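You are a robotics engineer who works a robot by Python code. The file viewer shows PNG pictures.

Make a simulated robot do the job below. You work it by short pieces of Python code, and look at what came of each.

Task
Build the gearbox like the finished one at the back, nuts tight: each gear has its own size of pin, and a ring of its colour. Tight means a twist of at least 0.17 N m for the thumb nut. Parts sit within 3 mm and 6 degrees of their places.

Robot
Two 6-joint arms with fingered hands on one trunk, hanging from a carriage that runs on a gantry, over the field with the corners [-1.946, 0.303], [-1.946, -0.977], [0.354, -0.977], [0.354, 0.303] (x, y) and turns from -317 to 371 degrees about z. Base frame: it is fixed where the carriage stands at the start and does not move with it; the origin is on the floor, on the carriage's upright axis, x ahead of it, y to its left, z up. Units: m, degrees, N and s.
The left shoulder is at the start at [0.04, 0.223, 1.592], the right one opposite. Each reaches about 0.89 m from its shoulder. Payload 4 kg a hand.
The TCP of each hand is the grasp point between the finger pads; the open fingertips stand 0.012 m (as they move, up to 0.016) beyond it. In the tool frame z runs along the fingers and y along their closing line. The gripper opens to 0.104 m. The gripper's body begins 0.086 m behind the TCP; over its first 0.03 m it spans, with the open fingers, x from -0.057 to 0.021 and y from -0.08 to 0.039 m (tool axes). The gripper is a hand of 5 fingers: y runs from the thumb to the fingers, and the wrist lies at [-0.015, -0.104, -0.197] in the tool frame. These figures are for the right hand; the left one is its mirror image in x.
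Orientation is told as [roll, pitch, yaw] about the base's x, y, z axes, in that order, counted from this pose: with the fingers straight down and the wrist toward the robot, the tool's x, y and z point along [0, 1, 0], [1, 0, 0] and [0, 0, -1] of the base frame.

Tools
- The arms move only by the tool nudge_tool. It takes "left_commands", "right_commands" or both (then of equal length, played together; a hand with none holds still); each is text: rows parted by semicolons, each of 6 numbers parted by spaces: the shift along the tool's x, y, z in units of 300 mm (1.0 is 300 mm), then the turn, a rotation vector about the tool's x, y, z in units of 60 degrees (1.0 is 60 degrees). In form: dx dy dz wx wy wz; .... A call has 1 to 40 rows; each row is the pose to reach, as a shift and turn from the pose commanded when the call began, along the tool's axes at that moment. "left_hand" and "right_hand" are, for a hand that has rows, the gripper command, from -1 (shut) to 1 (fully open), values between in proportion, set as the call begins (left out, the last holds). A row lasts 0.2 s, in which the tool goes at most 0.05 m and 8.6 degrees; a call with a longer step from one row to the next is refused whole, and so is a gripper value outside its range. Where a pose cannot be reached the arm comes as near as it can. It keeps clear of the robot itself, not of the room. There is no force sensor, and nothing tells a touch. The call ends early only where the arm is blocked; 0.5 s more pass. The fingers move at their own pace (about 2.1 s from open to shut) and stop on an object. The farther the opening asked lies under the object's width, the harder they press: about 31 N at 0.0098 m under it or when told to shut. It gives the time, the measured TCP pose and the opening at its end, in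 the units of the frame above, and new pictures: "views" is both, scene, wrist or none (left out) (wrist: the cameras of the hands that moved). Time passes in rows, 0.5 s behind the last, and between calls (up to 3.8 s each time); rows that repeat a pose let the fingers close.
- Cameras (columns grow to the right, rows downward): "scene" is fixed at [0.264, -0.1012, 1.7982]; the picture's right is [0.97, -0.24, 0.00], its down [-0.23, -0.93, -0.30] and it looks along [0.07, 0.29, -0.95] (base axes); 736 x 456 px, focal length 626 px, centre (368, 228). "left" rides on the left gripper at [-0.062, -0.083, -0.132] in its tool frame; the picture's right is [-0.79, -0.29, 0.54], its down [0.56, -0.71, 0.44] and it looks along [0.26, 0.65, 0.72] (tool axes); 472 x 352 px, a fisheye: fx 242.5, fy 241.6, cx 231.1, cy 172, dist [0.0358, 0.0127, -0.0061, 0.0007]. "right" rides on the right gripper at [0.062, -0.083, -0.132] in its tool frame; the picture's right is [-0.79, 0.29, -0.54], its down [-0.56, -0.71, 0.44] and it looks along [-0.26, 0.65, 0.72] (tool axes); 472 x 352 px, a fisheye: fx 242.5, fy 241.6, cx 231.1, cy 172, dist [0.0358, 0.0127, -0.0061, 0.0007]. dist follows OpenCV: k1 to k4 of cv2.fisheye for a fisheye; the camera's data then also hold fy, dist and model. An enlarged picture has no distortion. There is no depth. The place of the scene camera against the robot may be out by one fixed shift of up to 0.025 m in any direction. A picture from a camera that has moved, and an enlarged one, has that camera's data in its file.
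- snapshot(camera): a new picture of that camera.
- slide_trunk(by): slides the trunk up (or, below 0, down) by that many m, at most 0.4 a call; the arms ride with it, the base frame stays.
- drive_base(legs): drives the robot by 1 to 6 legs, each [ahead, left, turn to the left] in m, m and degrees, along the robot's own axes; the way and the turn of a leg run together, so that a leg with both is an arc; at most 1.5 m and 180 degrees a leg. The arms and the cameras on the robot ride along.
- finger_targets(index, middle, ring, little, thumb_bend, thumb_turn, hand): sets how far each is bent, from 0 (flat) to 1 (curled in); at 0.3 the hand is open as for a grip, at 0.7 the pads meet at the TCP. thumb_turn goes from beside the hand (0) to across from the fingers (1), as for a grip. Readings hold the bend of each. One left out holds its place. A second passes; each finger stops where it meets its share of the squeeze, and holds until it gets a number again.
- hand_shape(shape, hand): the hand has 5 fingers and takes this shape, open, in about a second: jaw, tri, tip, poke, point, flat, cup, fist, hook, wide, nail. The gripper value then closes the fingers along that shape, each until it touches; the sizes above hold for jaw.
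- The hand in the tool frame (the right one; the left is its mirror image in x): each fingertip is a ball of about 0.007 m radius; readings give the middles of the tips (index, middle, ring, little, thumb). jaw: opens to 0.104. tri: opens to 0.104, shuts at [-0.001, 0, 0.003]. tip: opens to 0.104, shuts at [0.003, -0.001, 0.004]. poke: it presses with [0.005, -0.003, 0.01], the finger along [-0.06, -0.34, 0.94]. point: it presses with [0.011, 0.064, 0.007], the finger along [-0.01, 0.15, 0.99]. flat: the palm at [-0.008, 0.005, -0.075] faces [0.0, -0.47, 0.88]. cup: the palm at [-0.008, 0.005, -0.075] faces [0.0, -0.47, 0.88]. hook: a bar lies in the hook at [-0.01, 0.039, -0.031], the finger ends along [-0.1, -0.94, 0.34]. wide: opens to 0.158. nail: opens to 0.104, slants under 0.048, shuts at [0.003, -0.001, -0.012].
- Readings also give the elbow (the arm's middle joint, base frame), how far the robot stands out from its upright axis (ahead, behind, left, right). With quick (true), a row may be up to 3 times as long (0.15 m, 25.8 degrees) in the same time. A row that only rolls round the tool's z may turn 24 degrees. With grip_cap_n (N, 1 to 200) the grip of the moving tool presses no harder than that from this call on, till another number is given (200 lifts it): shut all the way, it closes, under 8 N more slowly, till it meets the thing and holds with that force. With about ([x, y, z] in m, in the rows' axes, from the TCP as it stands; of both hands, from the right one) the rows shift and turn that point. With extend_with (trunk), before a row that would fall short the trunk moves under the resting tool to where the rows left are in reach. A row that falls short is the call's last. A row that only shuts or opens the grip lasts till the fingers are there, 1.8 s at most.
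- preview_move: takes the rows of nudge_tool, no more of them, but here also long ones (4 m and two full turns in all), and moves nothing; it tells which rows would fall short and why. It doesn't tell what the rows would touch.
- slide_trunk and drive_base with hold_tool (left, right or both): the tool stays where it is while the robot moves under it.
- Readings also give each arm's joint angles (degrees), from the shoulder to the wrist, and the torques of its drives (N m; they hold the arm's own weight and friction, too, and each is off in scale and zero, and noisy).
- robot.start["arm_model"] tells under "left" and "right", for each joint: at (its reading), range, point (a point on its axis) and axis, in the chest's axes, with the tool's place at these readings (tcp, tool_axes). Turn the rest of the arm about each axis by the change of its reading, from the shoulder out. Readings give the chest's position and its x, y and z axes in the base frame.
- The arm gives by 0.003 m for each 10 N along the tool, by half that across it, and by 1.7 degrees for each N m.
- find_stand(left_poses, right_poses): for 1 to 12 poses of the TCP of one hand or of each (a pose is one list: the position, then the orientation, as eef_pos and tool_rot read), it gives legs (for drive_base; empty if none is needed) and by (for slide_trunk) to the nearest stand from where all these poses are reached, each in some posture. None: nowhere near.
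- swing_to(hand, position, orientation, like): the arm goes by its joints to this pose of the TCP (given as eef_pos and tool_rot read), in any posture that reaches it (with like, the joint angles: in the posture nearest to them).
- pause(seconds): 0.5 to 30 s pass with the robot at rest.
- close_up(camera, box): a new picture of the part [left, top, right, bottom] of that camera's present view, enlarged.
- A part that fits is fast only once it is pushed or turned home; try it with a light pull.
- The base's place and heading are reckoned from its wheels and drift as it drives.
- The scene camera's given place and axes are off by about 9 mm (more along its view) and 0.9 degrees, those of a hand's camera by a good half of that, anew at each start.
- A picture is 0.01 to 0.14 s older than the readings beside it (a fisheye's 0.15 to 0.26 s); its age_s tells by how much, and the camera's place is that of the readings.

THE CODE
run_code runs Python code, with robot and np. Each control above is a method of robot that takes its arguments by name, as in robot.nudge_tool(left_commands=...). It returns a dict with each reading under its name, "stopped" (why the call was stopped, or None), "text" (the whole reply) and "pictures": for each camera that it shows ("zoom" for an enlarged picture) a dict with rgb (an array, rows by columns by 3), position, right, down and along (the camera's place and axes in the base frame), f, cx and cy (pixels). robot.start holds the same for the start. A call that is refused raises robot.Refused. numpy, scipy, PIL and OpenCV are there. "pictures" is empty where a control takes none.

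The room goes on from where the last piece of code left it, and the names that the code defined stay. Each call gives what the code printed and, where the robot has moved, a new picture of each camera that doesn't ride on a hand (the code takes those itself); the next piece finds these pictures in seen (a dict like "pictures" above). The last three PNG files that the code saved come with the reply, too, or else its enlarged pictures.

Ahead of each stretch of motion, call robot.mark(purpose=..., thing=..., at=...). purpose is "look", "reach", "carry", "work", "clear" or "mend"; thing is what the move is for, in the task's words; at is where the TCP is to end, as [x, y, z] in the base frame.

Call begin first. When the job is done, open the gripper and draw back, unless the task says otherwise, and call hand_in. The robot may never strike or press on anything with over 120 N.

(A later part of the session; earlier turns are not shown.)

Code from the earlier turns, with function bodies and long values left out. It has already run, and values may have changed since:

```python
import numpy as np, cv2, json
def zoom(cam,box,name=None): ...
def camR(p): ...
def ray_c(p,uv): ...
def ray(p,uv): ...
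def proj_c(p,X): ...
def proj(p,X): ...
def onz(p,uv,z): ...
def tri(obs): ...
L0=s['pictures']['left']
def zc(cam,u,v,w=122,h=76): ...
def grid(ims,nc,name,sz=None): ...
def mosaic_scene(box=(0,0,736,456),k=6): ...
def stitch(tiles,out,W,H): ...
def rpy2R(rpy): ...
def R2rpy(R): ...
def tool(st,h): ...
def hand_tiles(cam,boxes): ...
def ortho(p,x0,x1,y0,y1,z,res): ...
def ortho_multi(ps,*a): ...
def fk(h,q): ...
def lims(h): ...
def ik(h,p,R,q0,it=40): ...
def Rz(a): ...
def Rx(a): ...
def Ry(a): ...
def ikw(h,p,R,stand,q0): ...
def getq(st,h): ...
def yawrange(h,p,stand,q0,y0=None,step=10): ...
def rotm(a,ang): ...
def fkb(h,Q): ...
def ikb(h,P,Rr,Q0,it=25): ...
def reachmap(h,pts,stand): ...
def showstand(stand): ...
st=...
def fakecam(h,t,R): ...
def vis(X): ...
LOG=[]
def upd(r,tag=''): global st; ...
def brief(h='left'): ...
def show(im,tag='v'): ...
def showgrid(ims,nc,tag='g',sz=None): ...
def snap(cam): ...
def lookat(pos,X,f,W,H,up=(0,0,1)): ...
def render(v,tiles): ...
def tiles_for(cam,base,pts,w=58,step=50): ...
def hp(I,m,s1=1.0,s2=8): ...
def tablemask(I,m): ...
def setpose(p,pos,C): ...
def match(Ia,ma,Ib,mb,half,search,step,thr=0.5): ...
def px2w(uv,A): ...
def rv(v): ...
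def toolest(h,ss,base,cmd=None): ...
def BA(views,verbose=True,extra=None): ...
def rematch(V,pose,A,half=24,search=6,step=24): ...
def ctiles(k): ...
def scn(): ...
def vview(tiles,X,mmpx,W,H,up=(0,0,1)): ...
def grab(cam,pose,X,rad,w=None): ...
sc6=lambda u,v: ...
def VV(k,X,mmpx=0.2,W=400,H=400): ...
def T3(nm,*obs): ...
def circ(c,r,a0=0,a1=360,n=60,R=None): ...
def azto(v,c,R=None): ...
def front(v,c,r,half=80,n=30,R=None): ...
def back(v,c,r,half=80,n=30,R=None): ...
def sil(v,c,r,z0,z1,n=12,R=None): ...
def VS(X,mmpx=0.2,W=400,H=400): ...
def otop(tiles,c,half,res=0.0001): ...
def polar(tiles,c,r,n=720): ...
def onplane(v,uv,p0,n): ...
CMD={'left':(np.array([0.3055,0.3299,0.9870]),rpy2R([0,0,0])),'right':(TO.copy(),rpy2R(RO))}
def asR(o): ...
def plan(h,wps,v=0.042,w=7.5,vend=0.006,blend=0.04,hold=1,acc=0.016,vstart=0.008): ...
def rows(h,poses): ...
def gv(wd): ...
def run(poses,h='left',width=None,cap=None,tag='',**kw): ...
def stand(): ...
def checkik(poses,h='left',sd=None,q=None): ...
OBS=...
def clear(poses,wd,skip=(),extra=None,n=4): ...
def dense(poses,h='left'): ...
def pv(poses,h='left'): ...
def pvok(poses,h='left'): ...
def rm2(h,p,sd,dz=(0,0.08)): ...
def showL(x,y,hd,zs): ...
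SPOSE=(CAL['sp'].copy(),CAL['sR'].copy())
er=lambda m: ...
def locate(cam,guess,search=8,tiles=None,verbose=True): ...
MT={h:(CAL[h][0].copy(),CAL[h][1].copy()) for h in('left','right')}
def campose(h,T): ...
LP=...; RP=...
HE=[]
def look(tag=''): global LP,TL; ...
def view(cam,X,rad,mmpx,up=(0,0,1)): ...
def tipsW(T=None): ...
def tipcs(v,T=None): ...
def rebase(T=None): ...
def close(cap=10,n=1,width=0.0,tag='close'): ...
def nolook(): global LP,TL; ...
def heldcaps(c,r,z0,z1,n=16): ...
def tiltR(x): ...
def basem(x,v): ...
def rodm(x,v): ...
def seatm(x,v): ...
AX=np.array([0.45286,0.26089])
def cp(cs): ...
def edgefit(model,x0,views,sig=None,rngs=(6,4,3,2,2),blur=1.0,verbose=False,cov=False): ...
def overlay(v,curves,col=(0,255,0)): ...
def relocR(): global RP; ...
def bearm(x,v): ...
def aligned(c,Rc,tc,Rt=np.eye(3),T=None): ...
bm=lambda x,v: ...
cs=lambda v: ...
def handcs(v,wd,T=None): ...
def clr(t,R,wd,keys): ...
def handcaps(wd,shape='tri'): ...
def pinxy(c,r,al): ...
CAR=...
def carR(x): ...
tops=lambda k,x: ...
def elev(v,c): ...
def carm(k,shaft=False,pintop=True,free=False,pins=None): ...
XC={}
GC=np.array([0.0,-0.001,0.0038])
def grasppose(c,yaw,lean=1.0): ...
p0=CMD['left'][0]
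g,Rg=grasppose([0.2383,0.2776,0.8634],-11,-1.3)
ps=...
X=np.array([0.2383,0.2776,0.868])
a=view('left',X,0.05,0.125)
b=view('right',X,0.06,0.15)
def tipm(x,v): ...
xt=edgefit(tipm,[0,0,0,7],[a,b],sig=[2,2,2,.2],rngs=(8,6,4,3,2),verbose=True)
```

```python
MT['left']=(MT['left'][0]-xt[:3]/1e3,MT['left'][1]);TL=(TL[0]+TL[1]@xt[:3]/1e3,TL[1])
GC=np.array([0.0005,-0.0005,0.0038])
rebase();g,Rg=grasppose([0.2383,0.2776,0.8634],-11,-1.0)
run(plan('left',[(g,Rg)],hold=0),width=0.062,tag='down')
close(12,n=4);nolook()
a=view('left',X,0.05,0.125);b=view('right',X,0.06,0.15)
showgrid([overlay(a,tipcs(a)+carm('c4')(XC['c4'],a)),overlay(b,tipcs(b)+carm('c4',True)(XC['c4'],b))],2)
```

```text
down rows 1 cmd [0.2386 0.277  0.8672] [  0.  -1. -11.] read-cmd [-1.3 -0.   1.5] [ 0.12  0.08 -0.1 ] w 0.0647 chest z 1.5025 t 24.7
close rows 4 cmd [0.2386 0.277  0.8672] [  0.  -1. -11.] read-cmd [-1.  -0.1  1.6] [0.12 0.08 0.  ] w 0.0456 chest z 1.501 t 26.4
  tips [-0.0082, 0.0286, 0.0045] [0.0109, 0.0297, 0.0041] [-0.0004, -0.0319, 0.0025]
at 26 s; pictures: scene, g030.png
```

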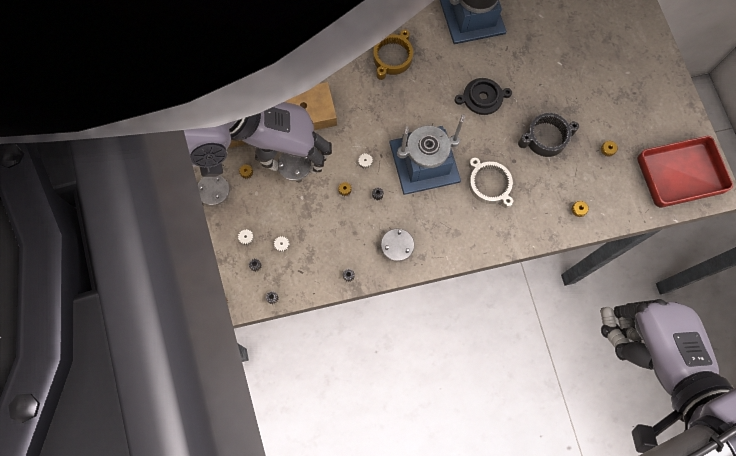

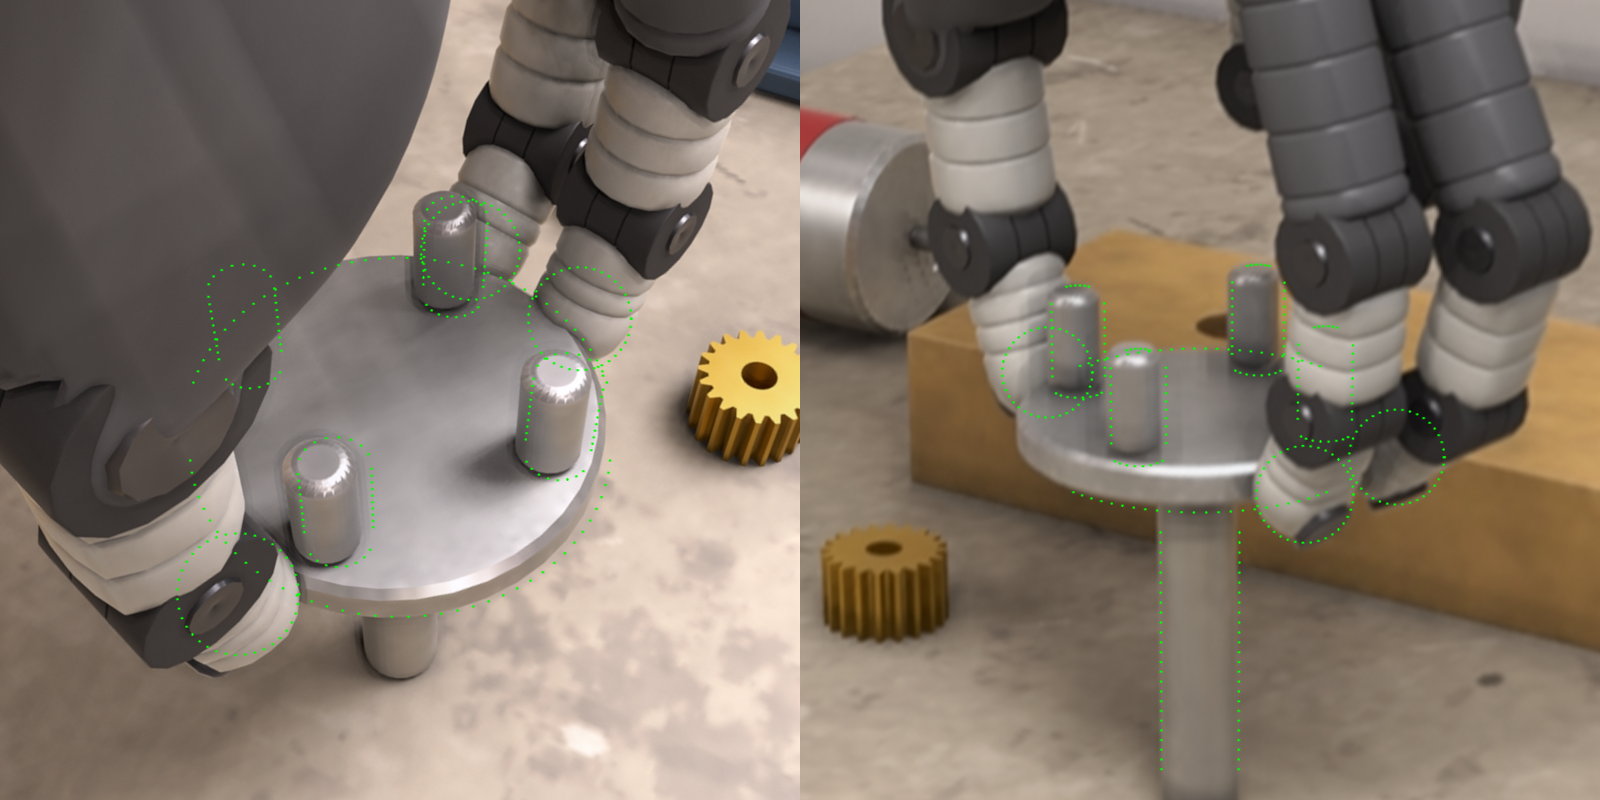

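```python
OBS.pop('c4');OBS['bearing']=(AX[0],AX[1],0.016,0.8753)
def join(*hs): return np.vstack([h[0] for h in hs]),np.concatenate([h[1] for h in hs])
hc4=join(heldcaps([0,0,0],0.027,0.001,0.007),(np.array([[0,0,z] for z in np.linspace(0.01,0.061,10)]),np.full(10,0.006)))
g=CMD['left'][0];Rp=asR(50)@Rx(-1.0);tp=np.r_[AX,0.950]-Rp@[0.0005,-0.001,0]
robot.mark(purpose='carry',thing='four-pin carrier',at=[AX[0],AX[1],0.885])
ps=plan('left',[(g+[0,0,0.06],Rg),([0.36,0.225,0.985],asR(25)@Rx(-1)),([0.445,0.222,0.985],asR(45)@Rx(-1)),(tp+[0,0,0.03],Rp),(tp,Rp)],blend=[0.04,0.04,0.02,0.012],v=0.036)
checkik(ps);o=clear(dense(ps),0.047,extra=hc4);print(pv(ps))
if o[0][1][0]>0.005:
    run(ps,tag='carry c4');look('c4 over');relocR()
    X=np.r_[AX,0.92]
    a=view('left',X+[0,0,0.015],0.05,0.125);b=view('right',X,0.06,0.15)
    x0=np.r_[(TL[0]+TL[1]@[0.0005,-0.001,0.0005])*1e3,0,0,67]
    m4=lambda x,v:carm('c4',shaft=v is b)(x,v)
    xc=edgefit(m4,x0,[a,b],sig=[3,3,3,3,3,5],rngs=(12,8,6,4,3,2,2),verbose=True)
    showgrid([overlay(a,m4(xc,a)),overlay(b,m4(xc,b))],2)
```

```text
ik: err 0.0001 margin 18.0 maxstep 9.8 min|j6| 25 end [ -5.   0.  93. -30. -63.  54.]
clear: bearing 7.7(held), rodR 12.2(held), stack 12.7(held), rodL 14.2(held)
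every row is in reach
carry c4 rows 15 cmd [0.4539 0.2613 0.95  ] [-0. -1. 50.] read-cmd [-1.4  2.2  1.3] [-0.09  0.2   0.4 ] w 0.0295 chest z 1.501 t 29.9
loc left 12 tiles 786 pts med 0.078 d [-1.76  0.5   0.41] [-0.04   0.004 -0.002] sd [0.02 0.02 0.01]
  tool(vis)-cmd [-2.33  1.31  1.22] [-0.13  0.12  0.25]
loc right 7 tiles 856 pts med 0.135 d [-0.04 -0.03 -0.05] [0.011 0.018 0.008] sd [0.03 0.02 0.03]
fit [450.16 262.78 949.88   0.33  -1.11  69.1 ] sd [0.02 0.04 0.04 0.07 0.06 0.08] rms 0.45 used [0.25, 0.34]
at 34 s; pictures: scene, g031.png
```

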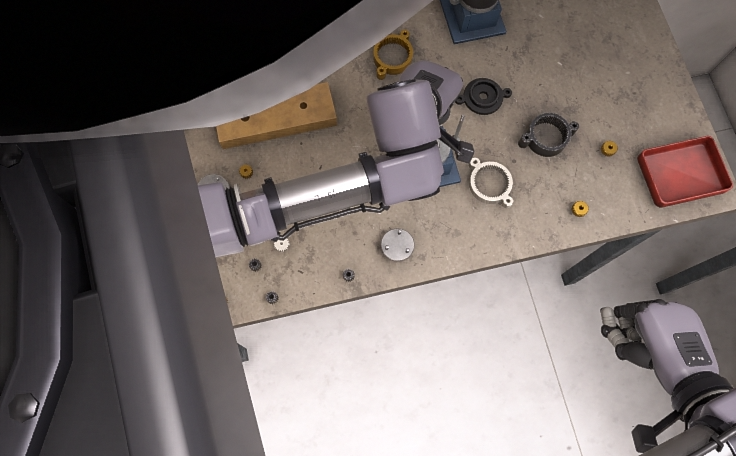

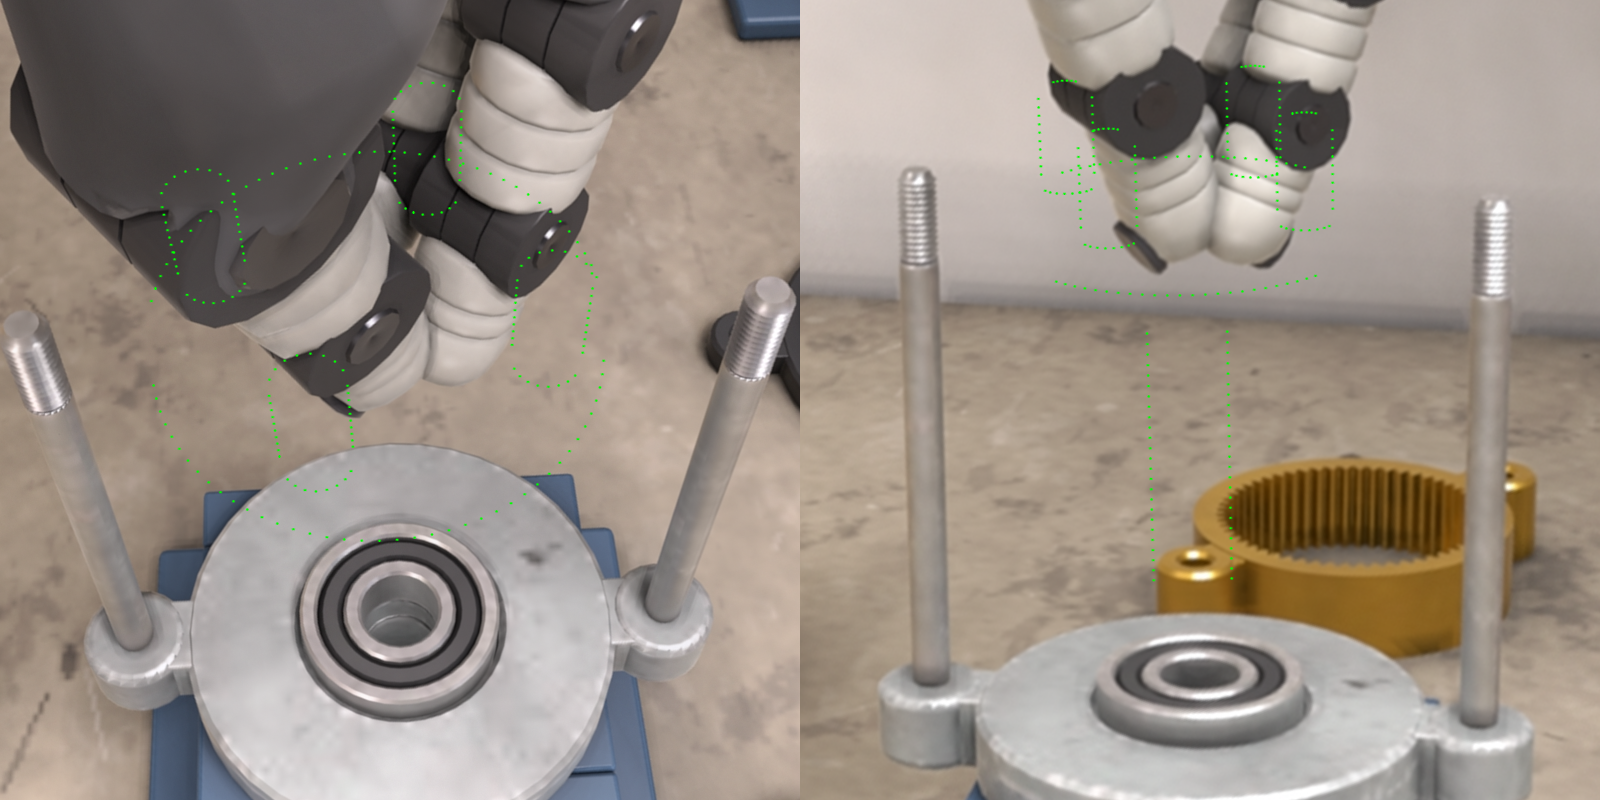

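```python
a=cv2.resize(snap('left')['rgb'],None,fx=2,fy=2,interpolation=cv2.INTER_CUBIC)
b=view('right',[0.33,0.22,0.82],(0.27,0.13),0.4)
show(a);show(b['rgb'])
for tag,r in LOG[-3:]: print(tag,r['time'],r['left_gripper_width'],r['left_bend'],r['left_joint torques'])
```

```text
down 24.7 0.0647 [0.46, 0.46, 0.95, 0.96, 0.44, 0.99] [-2.17, 5.45, -0.07, 6.1, -0.78, 0.61, 0.1]
close 26.4 0.0456 [0.53, 0.53, 1.0, 1.0, 0.53, 1.0] [-2.44, 5.98, 0.01, 5.92, -0.7, 0.71, 0.03]
carry c4 29.9 0.0295 [0.65, 0.65, 1.0, 1.0, 0.61, 1.0] [7.48, 0.85, -0.05, 7.6, -1.4, 0.43, 0.02]
at 34 s; pictures: v032.png, v033.png
```

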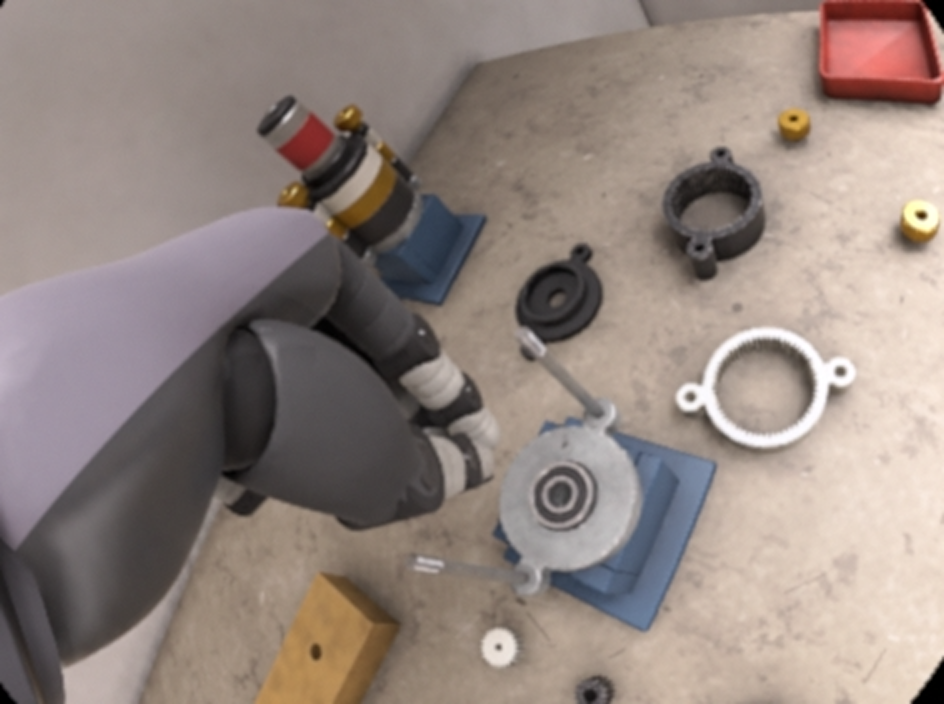

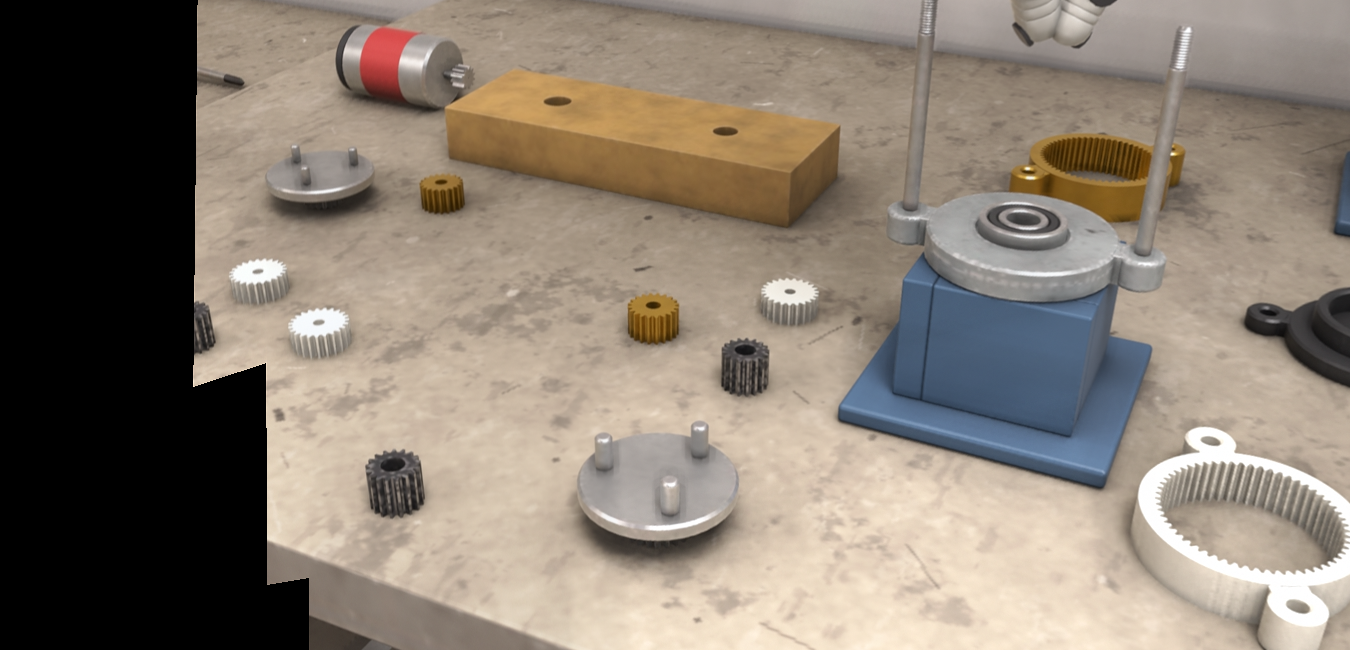

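```python
show(cv2.resize(snap('right')['rgb'],None,fx=2.5,fy=2.5,interpolation=cv2.INTER_CUBIC))
m=mosaic_scene((170,0,736,456),k=6);show(cv2.resize(m['rgb'],None,fx=0.4,fy=0.4,interpolation=cv2.INTER_AREA))
```

```text
at 34 s; pictures: v034.png, v035.png
```

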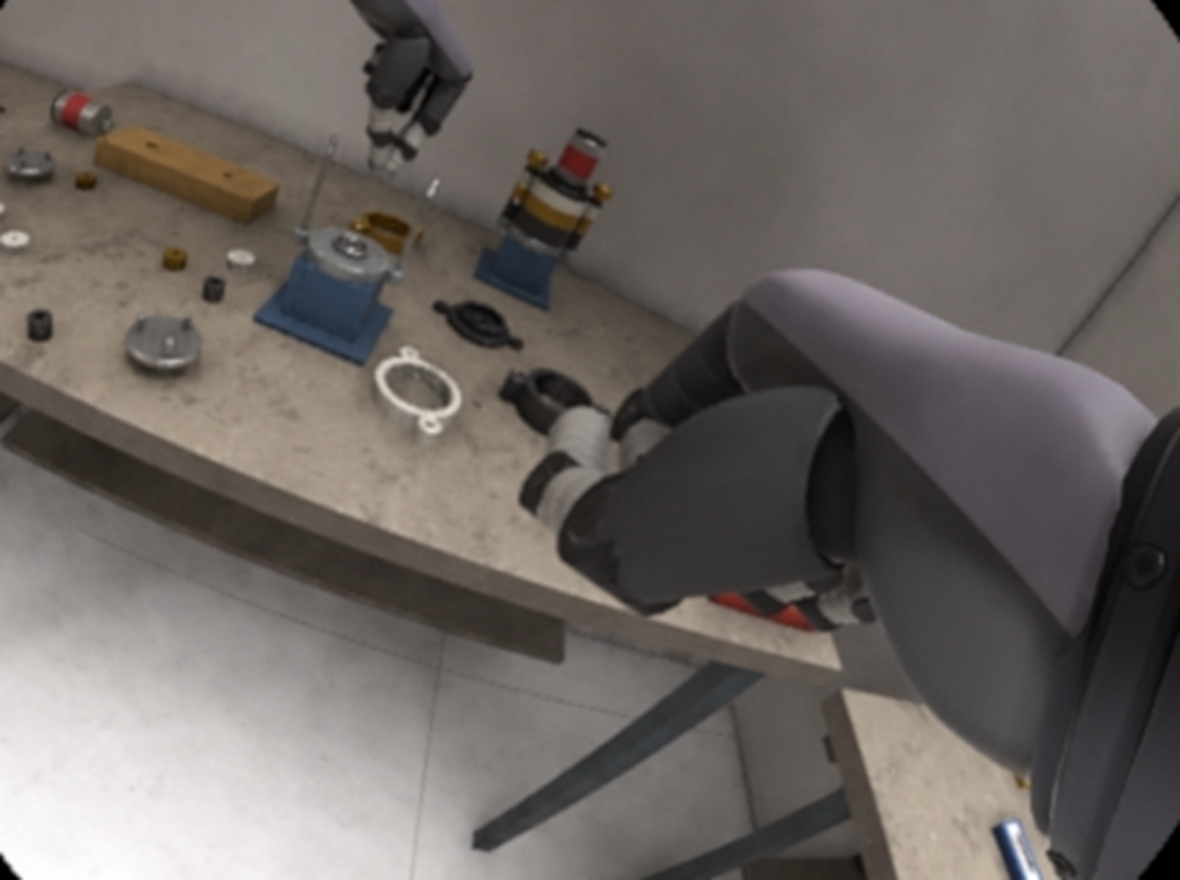

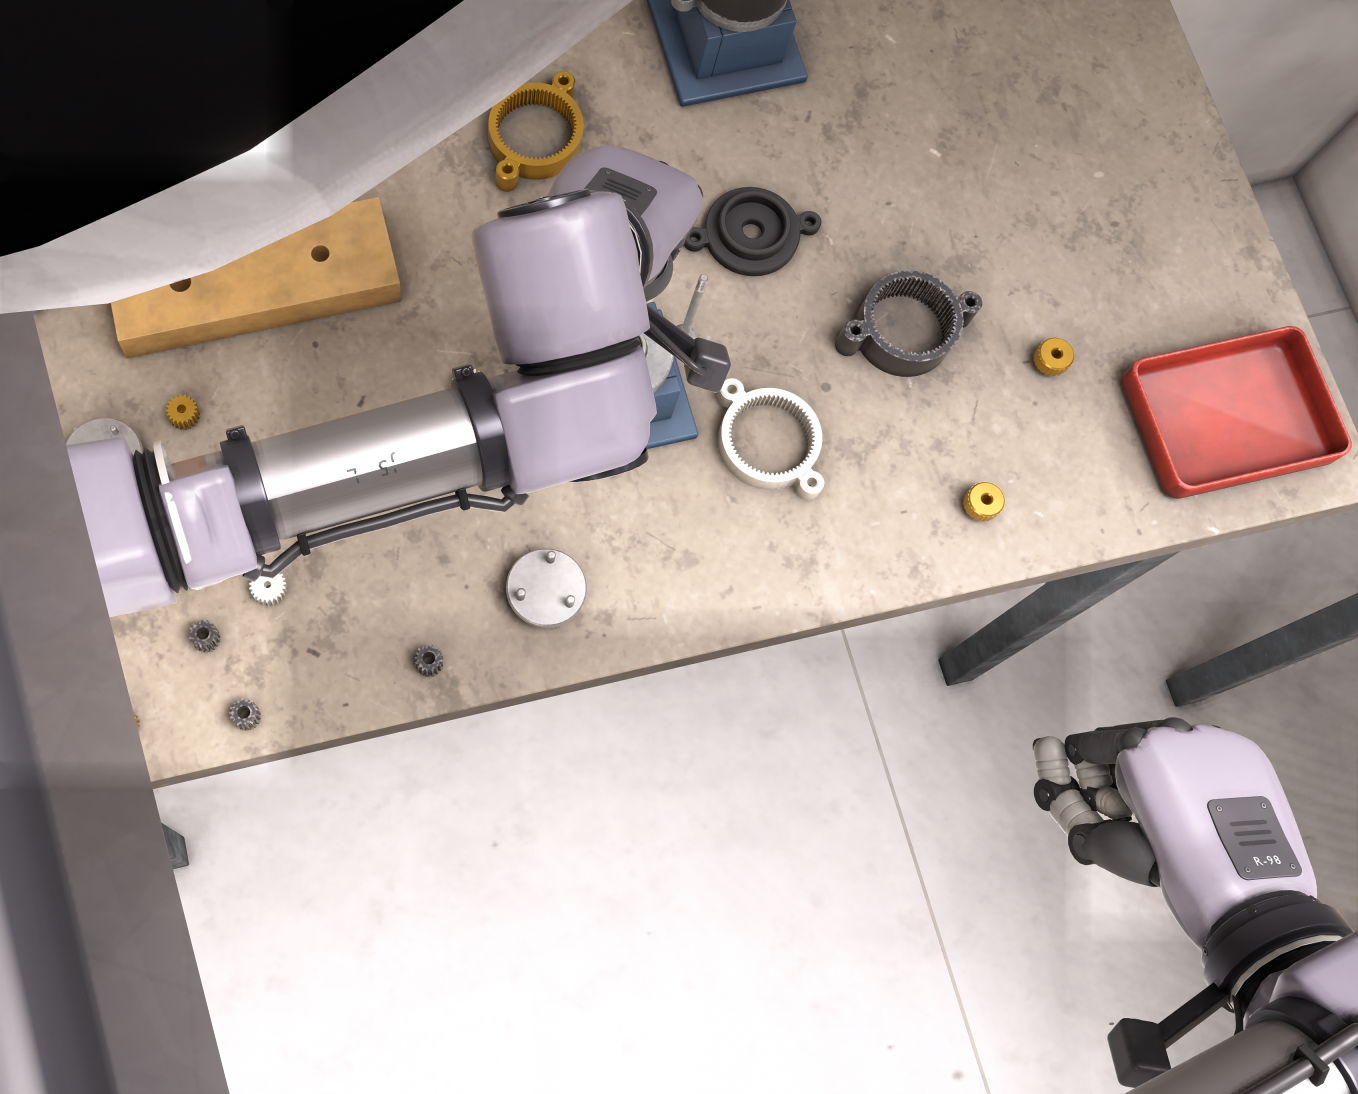

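```python
def alltiles(cam,pose,w=110):
    return [setpose(zoom(cam,[x,y,x+w,y+w]),*pose) for x in np.linspace(0,472-w,5).astype(int) for y in np.linspace(0,352-w,4).astype(int)]
TR=alltiles('right',RP);TLl=alltiles('left',LP)
v=render(lookat(RP[0],[0.3,0.35,0.45],750,1900,1400),TR);show(v['rgb'])
v=render(lookat(LP[0],[0.45,0.36,0.8],700,1900,1400),TLl);show(v['rgb'])
```

```text
at 34 s; pictures: v036.png, v037.png
```

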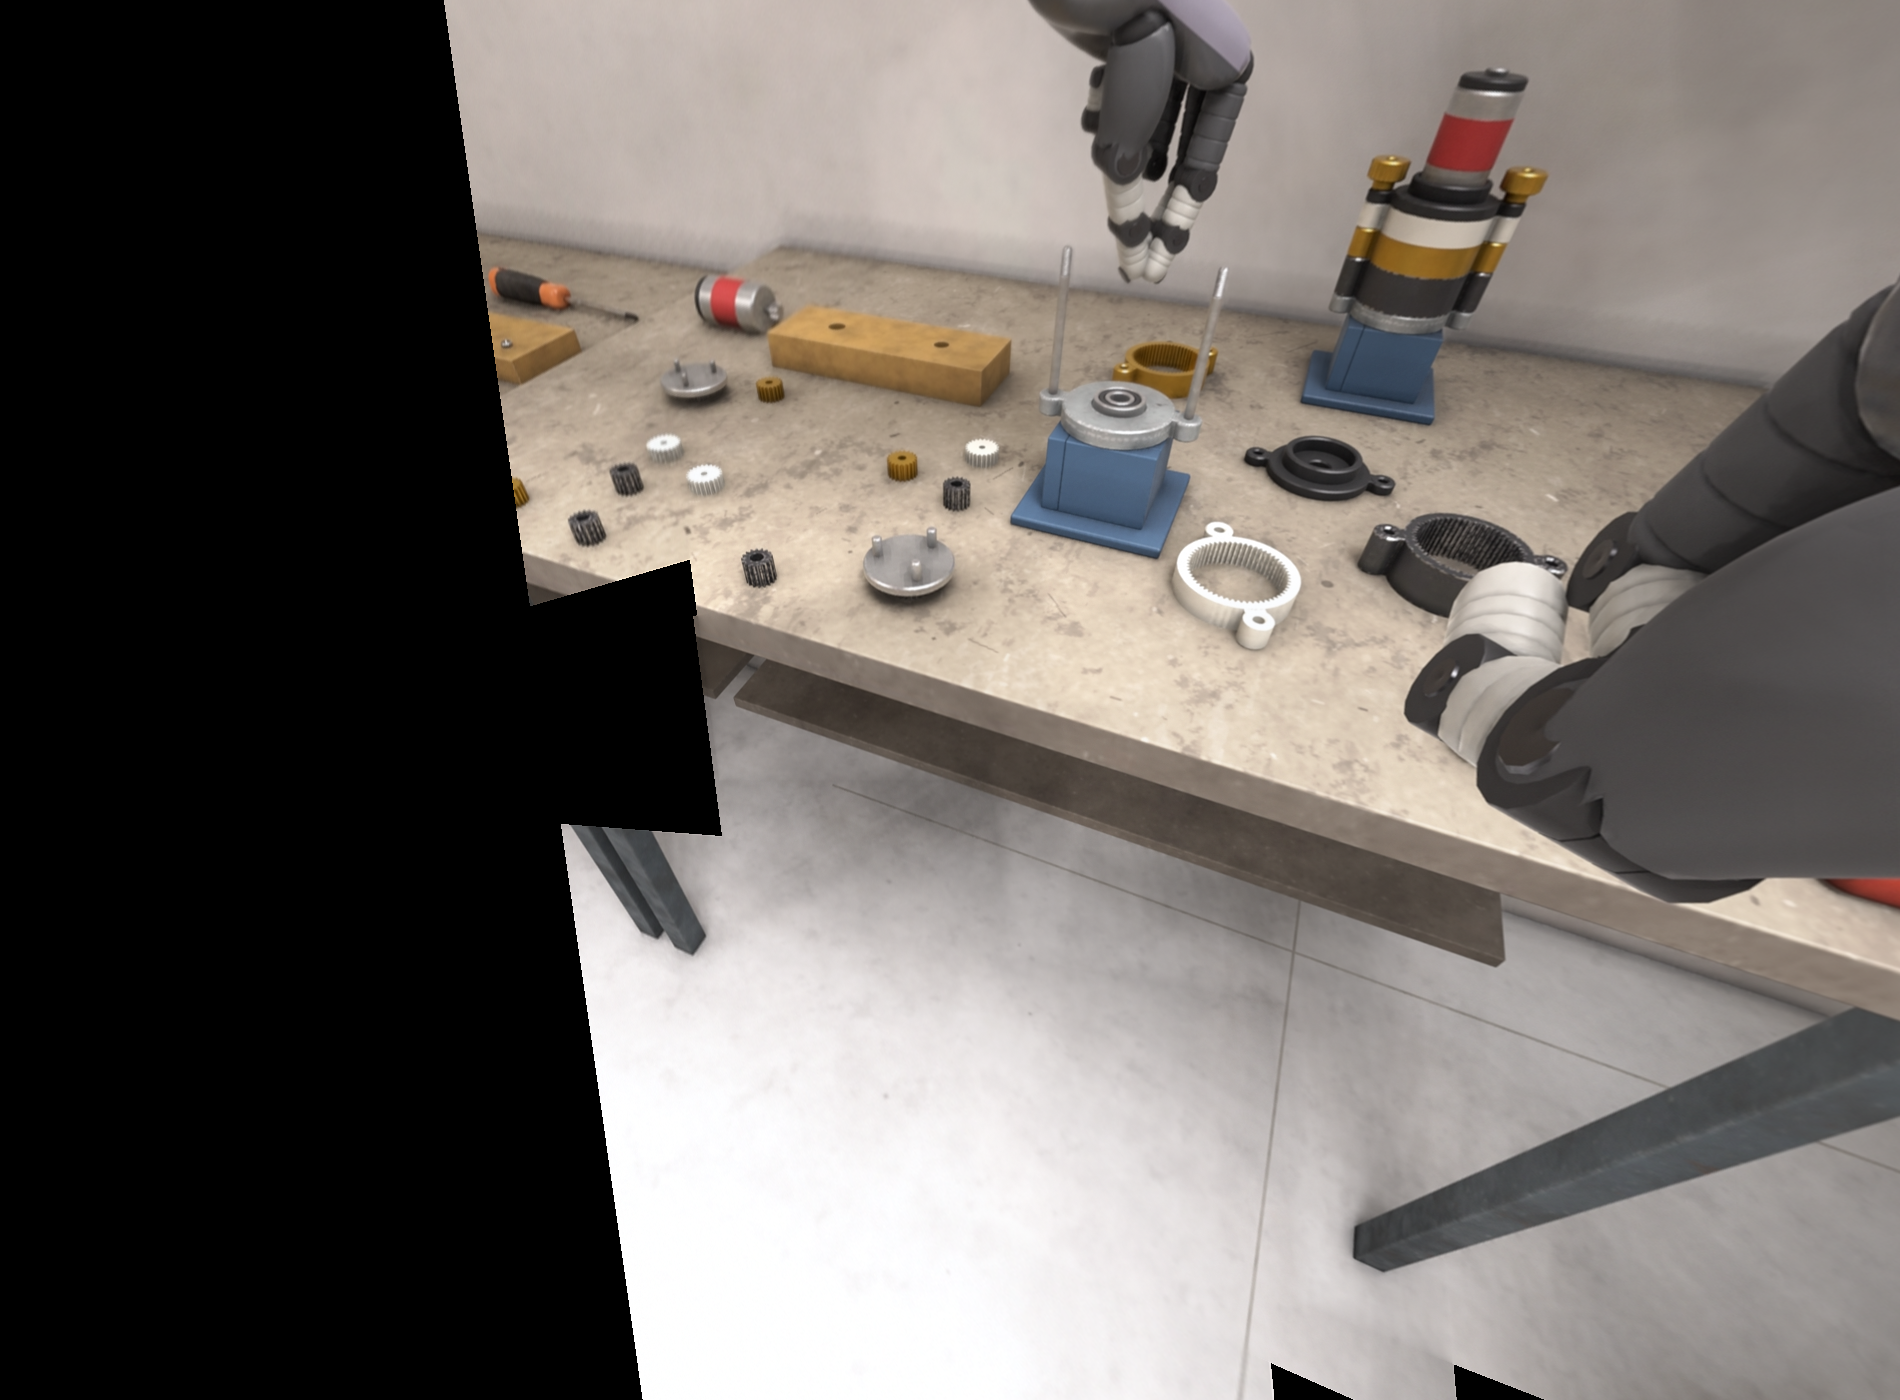

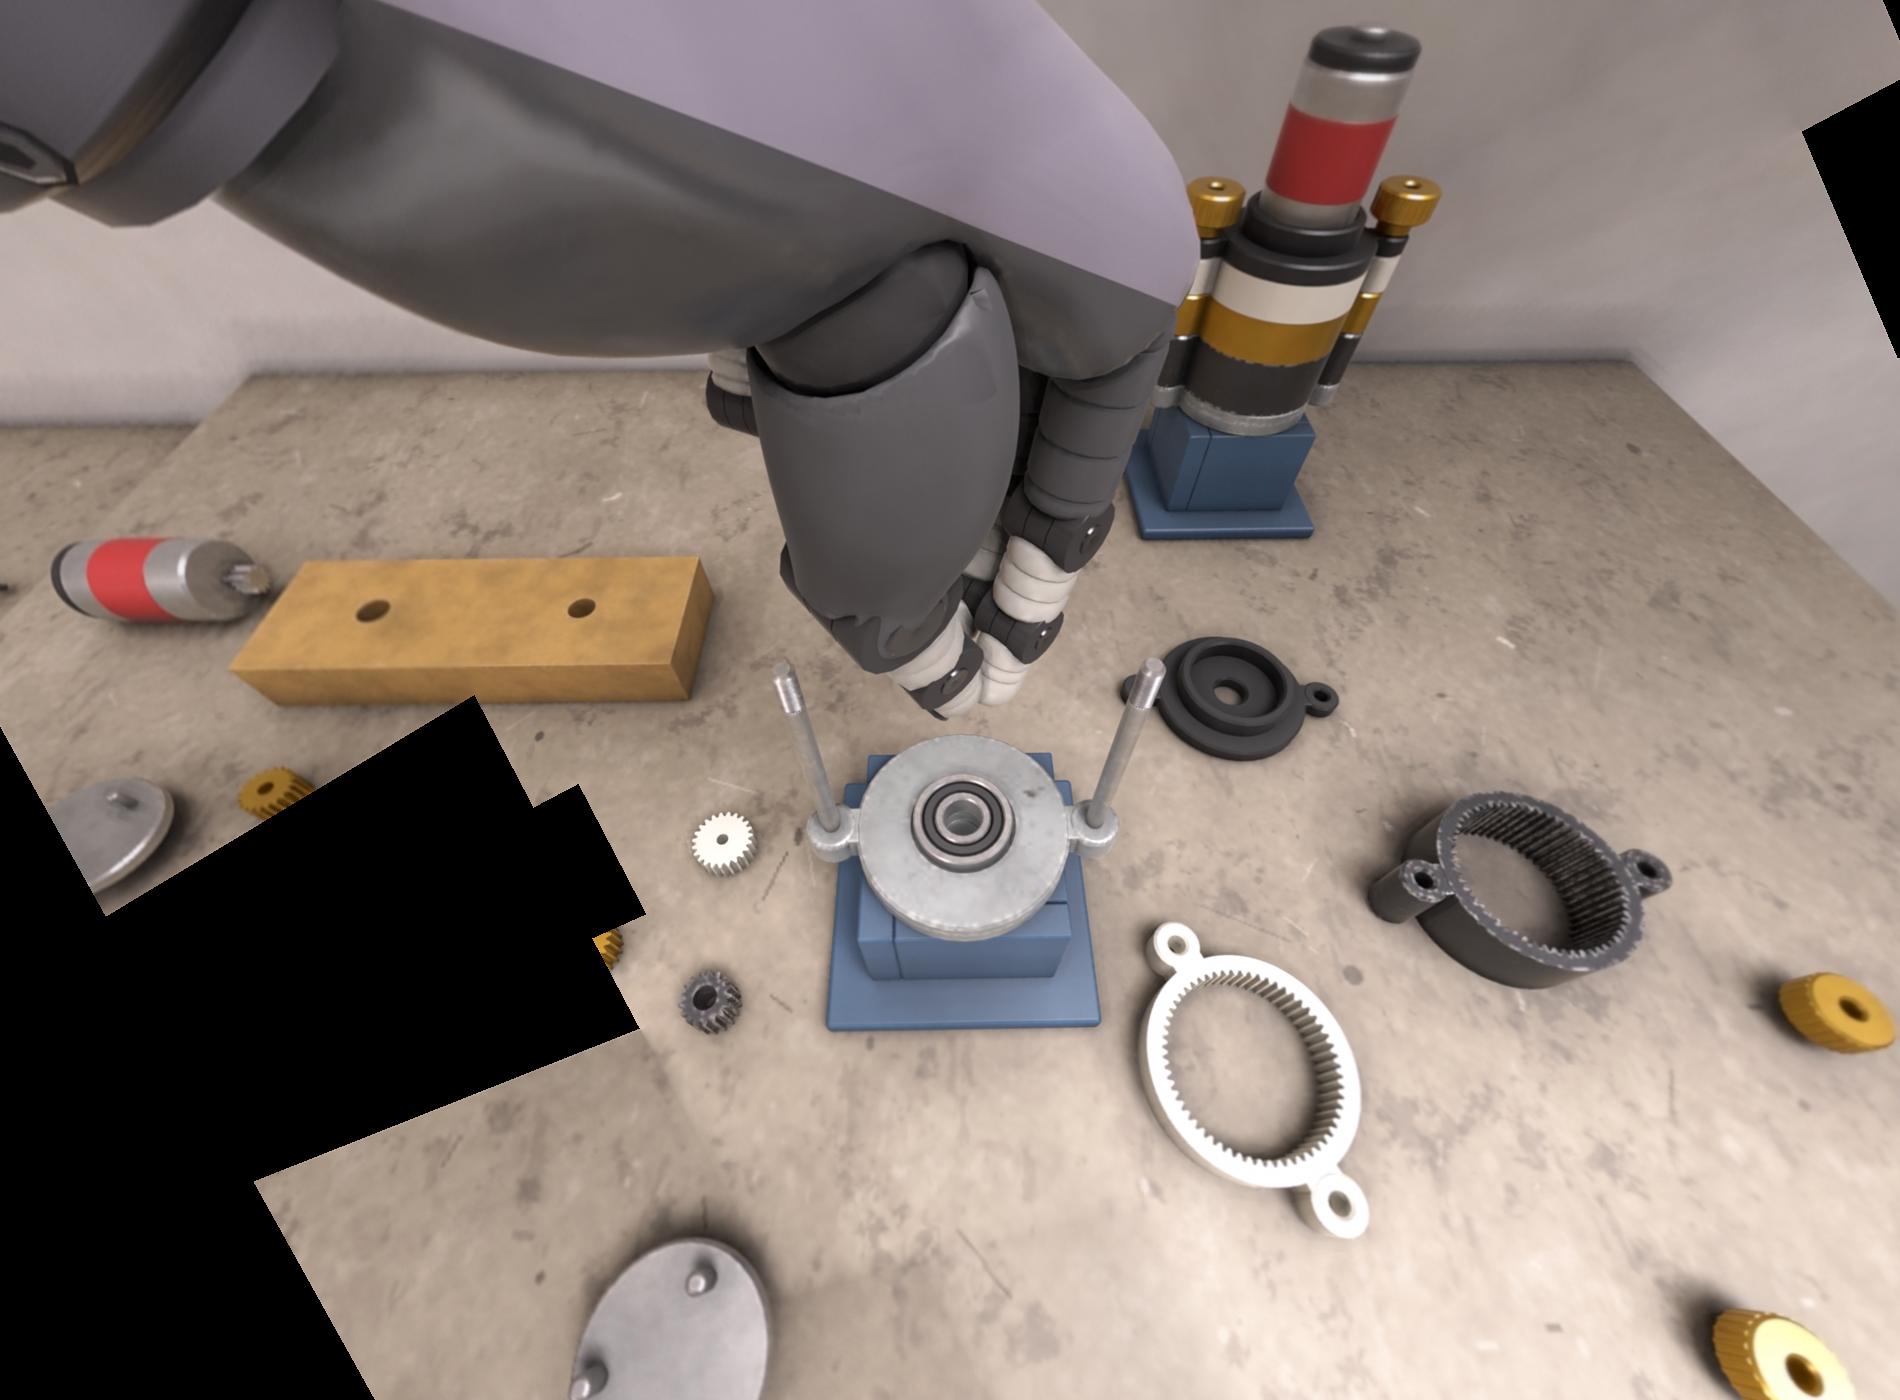

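```python
bigR=[setpose(zoom('right',b),*RP) for b in([0,0,472,352],[0,176,236,352],[236,176,472,352],[0,0,236,176],[0,90,200,290])]
bigL=[setpose(zoom('left',b),*LP) for b in([0,0,472,352],[236,176,472,352],[236,0,472,176],[270,90,472,290])]
Sf=setpose(snap('scene'),*SPOSE)
AF=(-1.0,1.4,-1.3,0.7,0.0,0.003)
showgrid([ortho_multi(TR+bigR[1:],*AF)[0],ortho_multi([Sf],*AF)[0]],2)
showgrid([p['rgb'] for p in bigR+bigL[:3]],4)
```

```text
at 34 s; pictures: g038.png, g039.png
```

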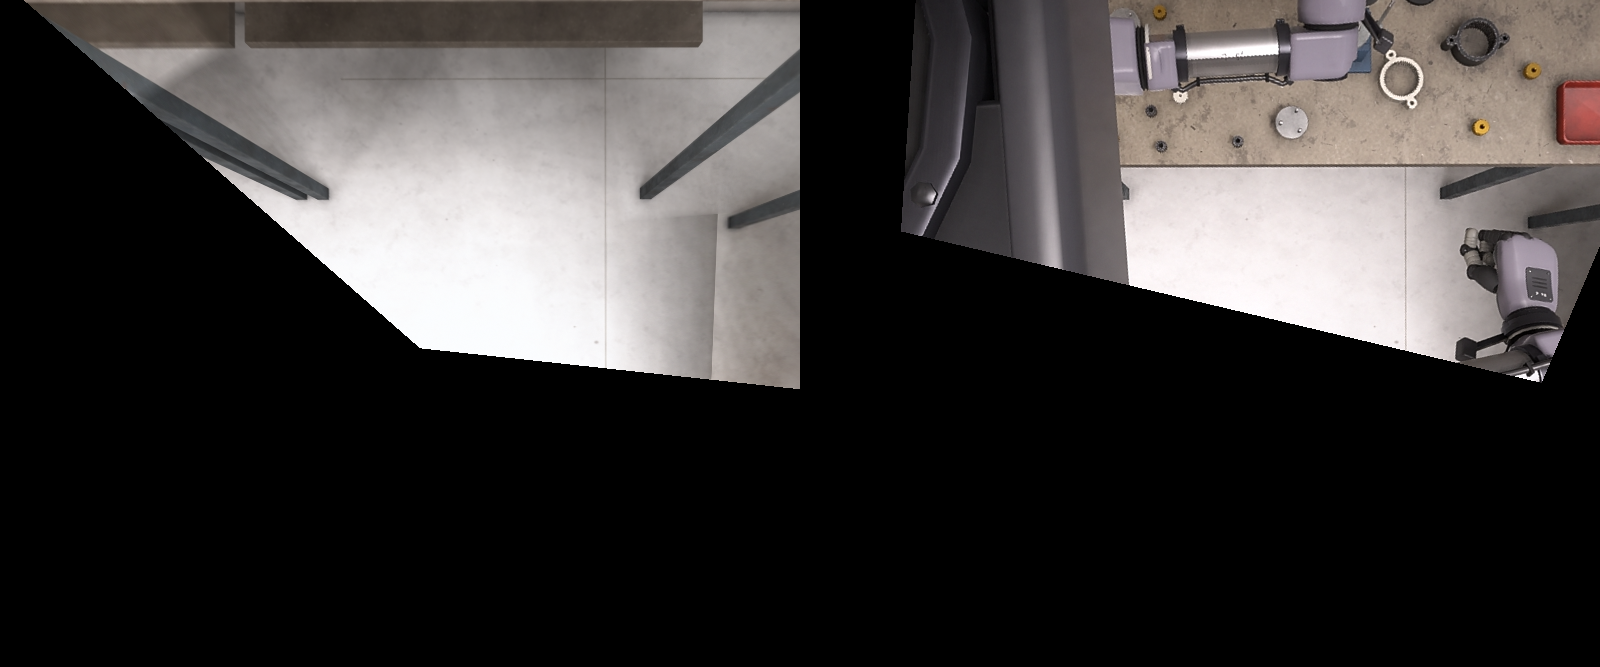

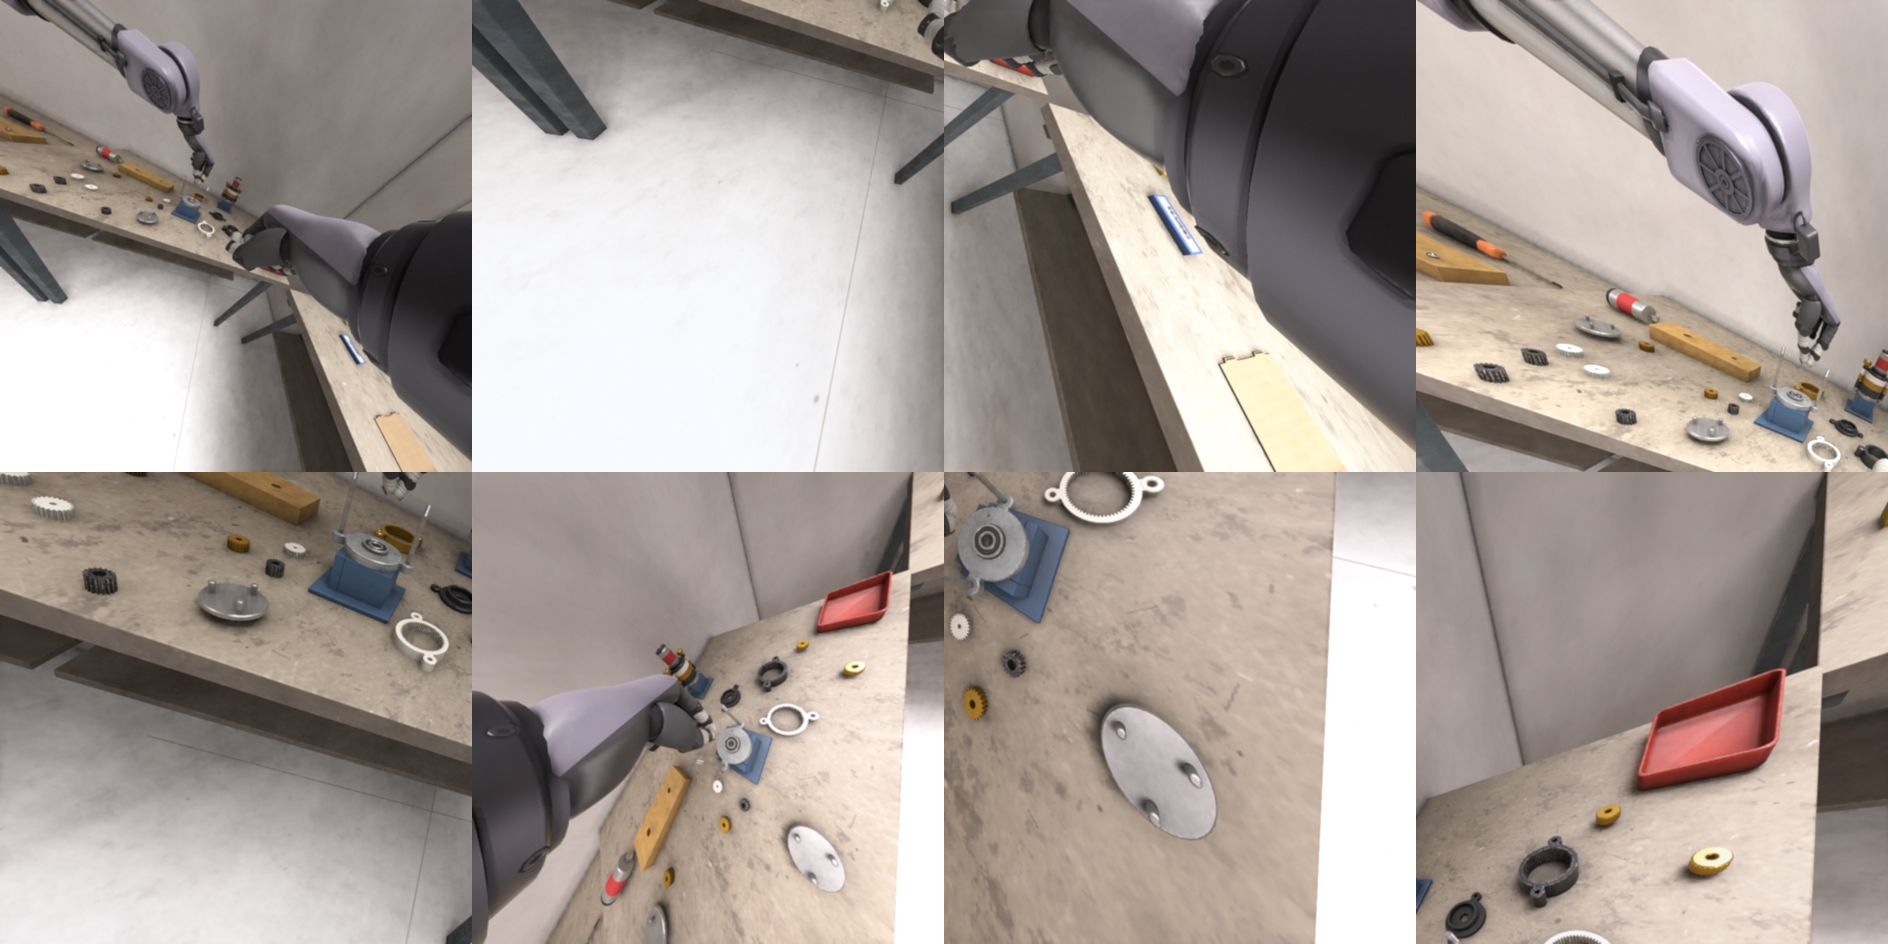

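```python
qr=getq(st,'right');Rch=np.array(st['chest axes']).T;ch=np.array(st['chest position'])
FP=np.array([[x,y,0.02] for x in np.arange(-0.8,1.2,0.1) for y in np.arange(-1.4,0.1,0.1)])
res=[]
for j5 in range(-60,61,15):
  for j6 in(-112,-100,-90,-75):
    for j7 in range(-165,166,15):
        q=qr.copy();q[3:]=j5,j6,j7;t,R,_,_=fk('right',q);T=(Rch@t+ch,Rch@R);c=campose('right',T);pc=setpose(L0,*c)
        u=proj(pc,FP);vis=(u[:,0]>5)&(u[:,1]>5)&(u[:,1]<347)&(u[:,0]<467)&((u[:,0]<200)|(u[:,1]<100)|((u[:,1]>255)&(u[:,0]<330)))
        res.append((vis.mean()-0.0008*np.abs(q-qr).max(),vis.mean(),j5,j6,j7,T[0].round(3),R2rpy(T[1]).round()))
res.sort(key=lambda r:-r[0])
for r in res[:10]: print(r)
```

```text
(np.float64(0.7818933333333333), np.float64(0.8333333333333334), -15, -100, -135, array([ 0.592, -0.344,  0.976]), array([ 20.,  29., 156.]))
(np.float64(0.7818933333333333), np.float64(0.8333333333333334), -15, -100, -120, array([ 0.583, -0.347,  0.979]), array([ 23.,  33., 143.]))
(np.float64(0.7590666666666667), np.float64(0.8166666666666667), -15, -100, -150, array([ 0.599, -0.337,  0.973]), array([ 17.,  25., 169.]))
(np.float64(0.7518933333333333), np.float64(0.8033333333333333), -15, -100, -105, array([ 0.574, -0.349,  0.982]), array([ 24.,  38., 129.]))
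(np.float64(0.7452266666666666), np.float64(0.7966666666666666), -15, -100, -60, array([ 0.547, -0.338,  0.988]), array([17., 51., 82.]))
(np.float64(0.73856), np.float64(0.79), -15, -100, -90, array([ 0.564, -0.347,  0.985]), array([ 23.,  43., 115.]))
(np.float64(0.7352266666666666), np.float64(0.7866666666666666), -15, -100, -75, array([ 0.555, -0.344,  0.987]), array([21., 47., 99.]))
(np.float64(0.7265600000000001), np.float64(0.79), -30, -100, -150, array([ 0.613, -0.385,  1.012]), array([ 33.,  29., 178.]))
(np.float64(0.7252266666666666), np.float64(0.7766666666666666), -15, -100, -45, array([ 0.541, -0.33 ,  0.988]), array([11., 54., 63.]))
(np.float64(0.7118933333333333), np.float64(0.7633333333333333), -15, -112, -135, array([ 0.549, -0.35 ,  0.991]), array([ 28.,  19., 157.]))
at 34 s; pictures: none, as the robot has not moved
```

```python
q=qr.copy();q[3:]=-15,-100,-90;t,R,_,_=fk('right',q);T=(Rch@t+ch,Rch@R)
OBSPOSE=(tool(st,'right'),qr.copy())
robot.mark(purpose='mend',thing='find the dropped four-pin carrier',at=list(T[0]))
def q7(q): return [float(q[0]),float(q[1]),0.0,float(q[2]),float(q[3]),float(q[4]),float(q[5])]
upd(robot.swing_to(hand='right',position=list(T[0]),orientation=list(R2rpy(T[1])),like=q7(q)));brief('right');CMD['right']=T
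p=snap('right');RP=campose('right',toolest('right',st,p))
show(cv2.resize(p['rgb'],None,fx=2.5,fy=2.5,interpolation=cv2.INTER_CUBIC))
```

```text
right pos [ 0.5659 -0.3486  0.9857] rot [23.1, 42.6, 114.9] w 0.0002 q [36.1, -8.6, 0.0, 46.5, -14.7, -99.9, -90.0] chest [0.0449, -0.1148, 1.501] t 35.8
at 36 s; pictures: scene, v040.png
```

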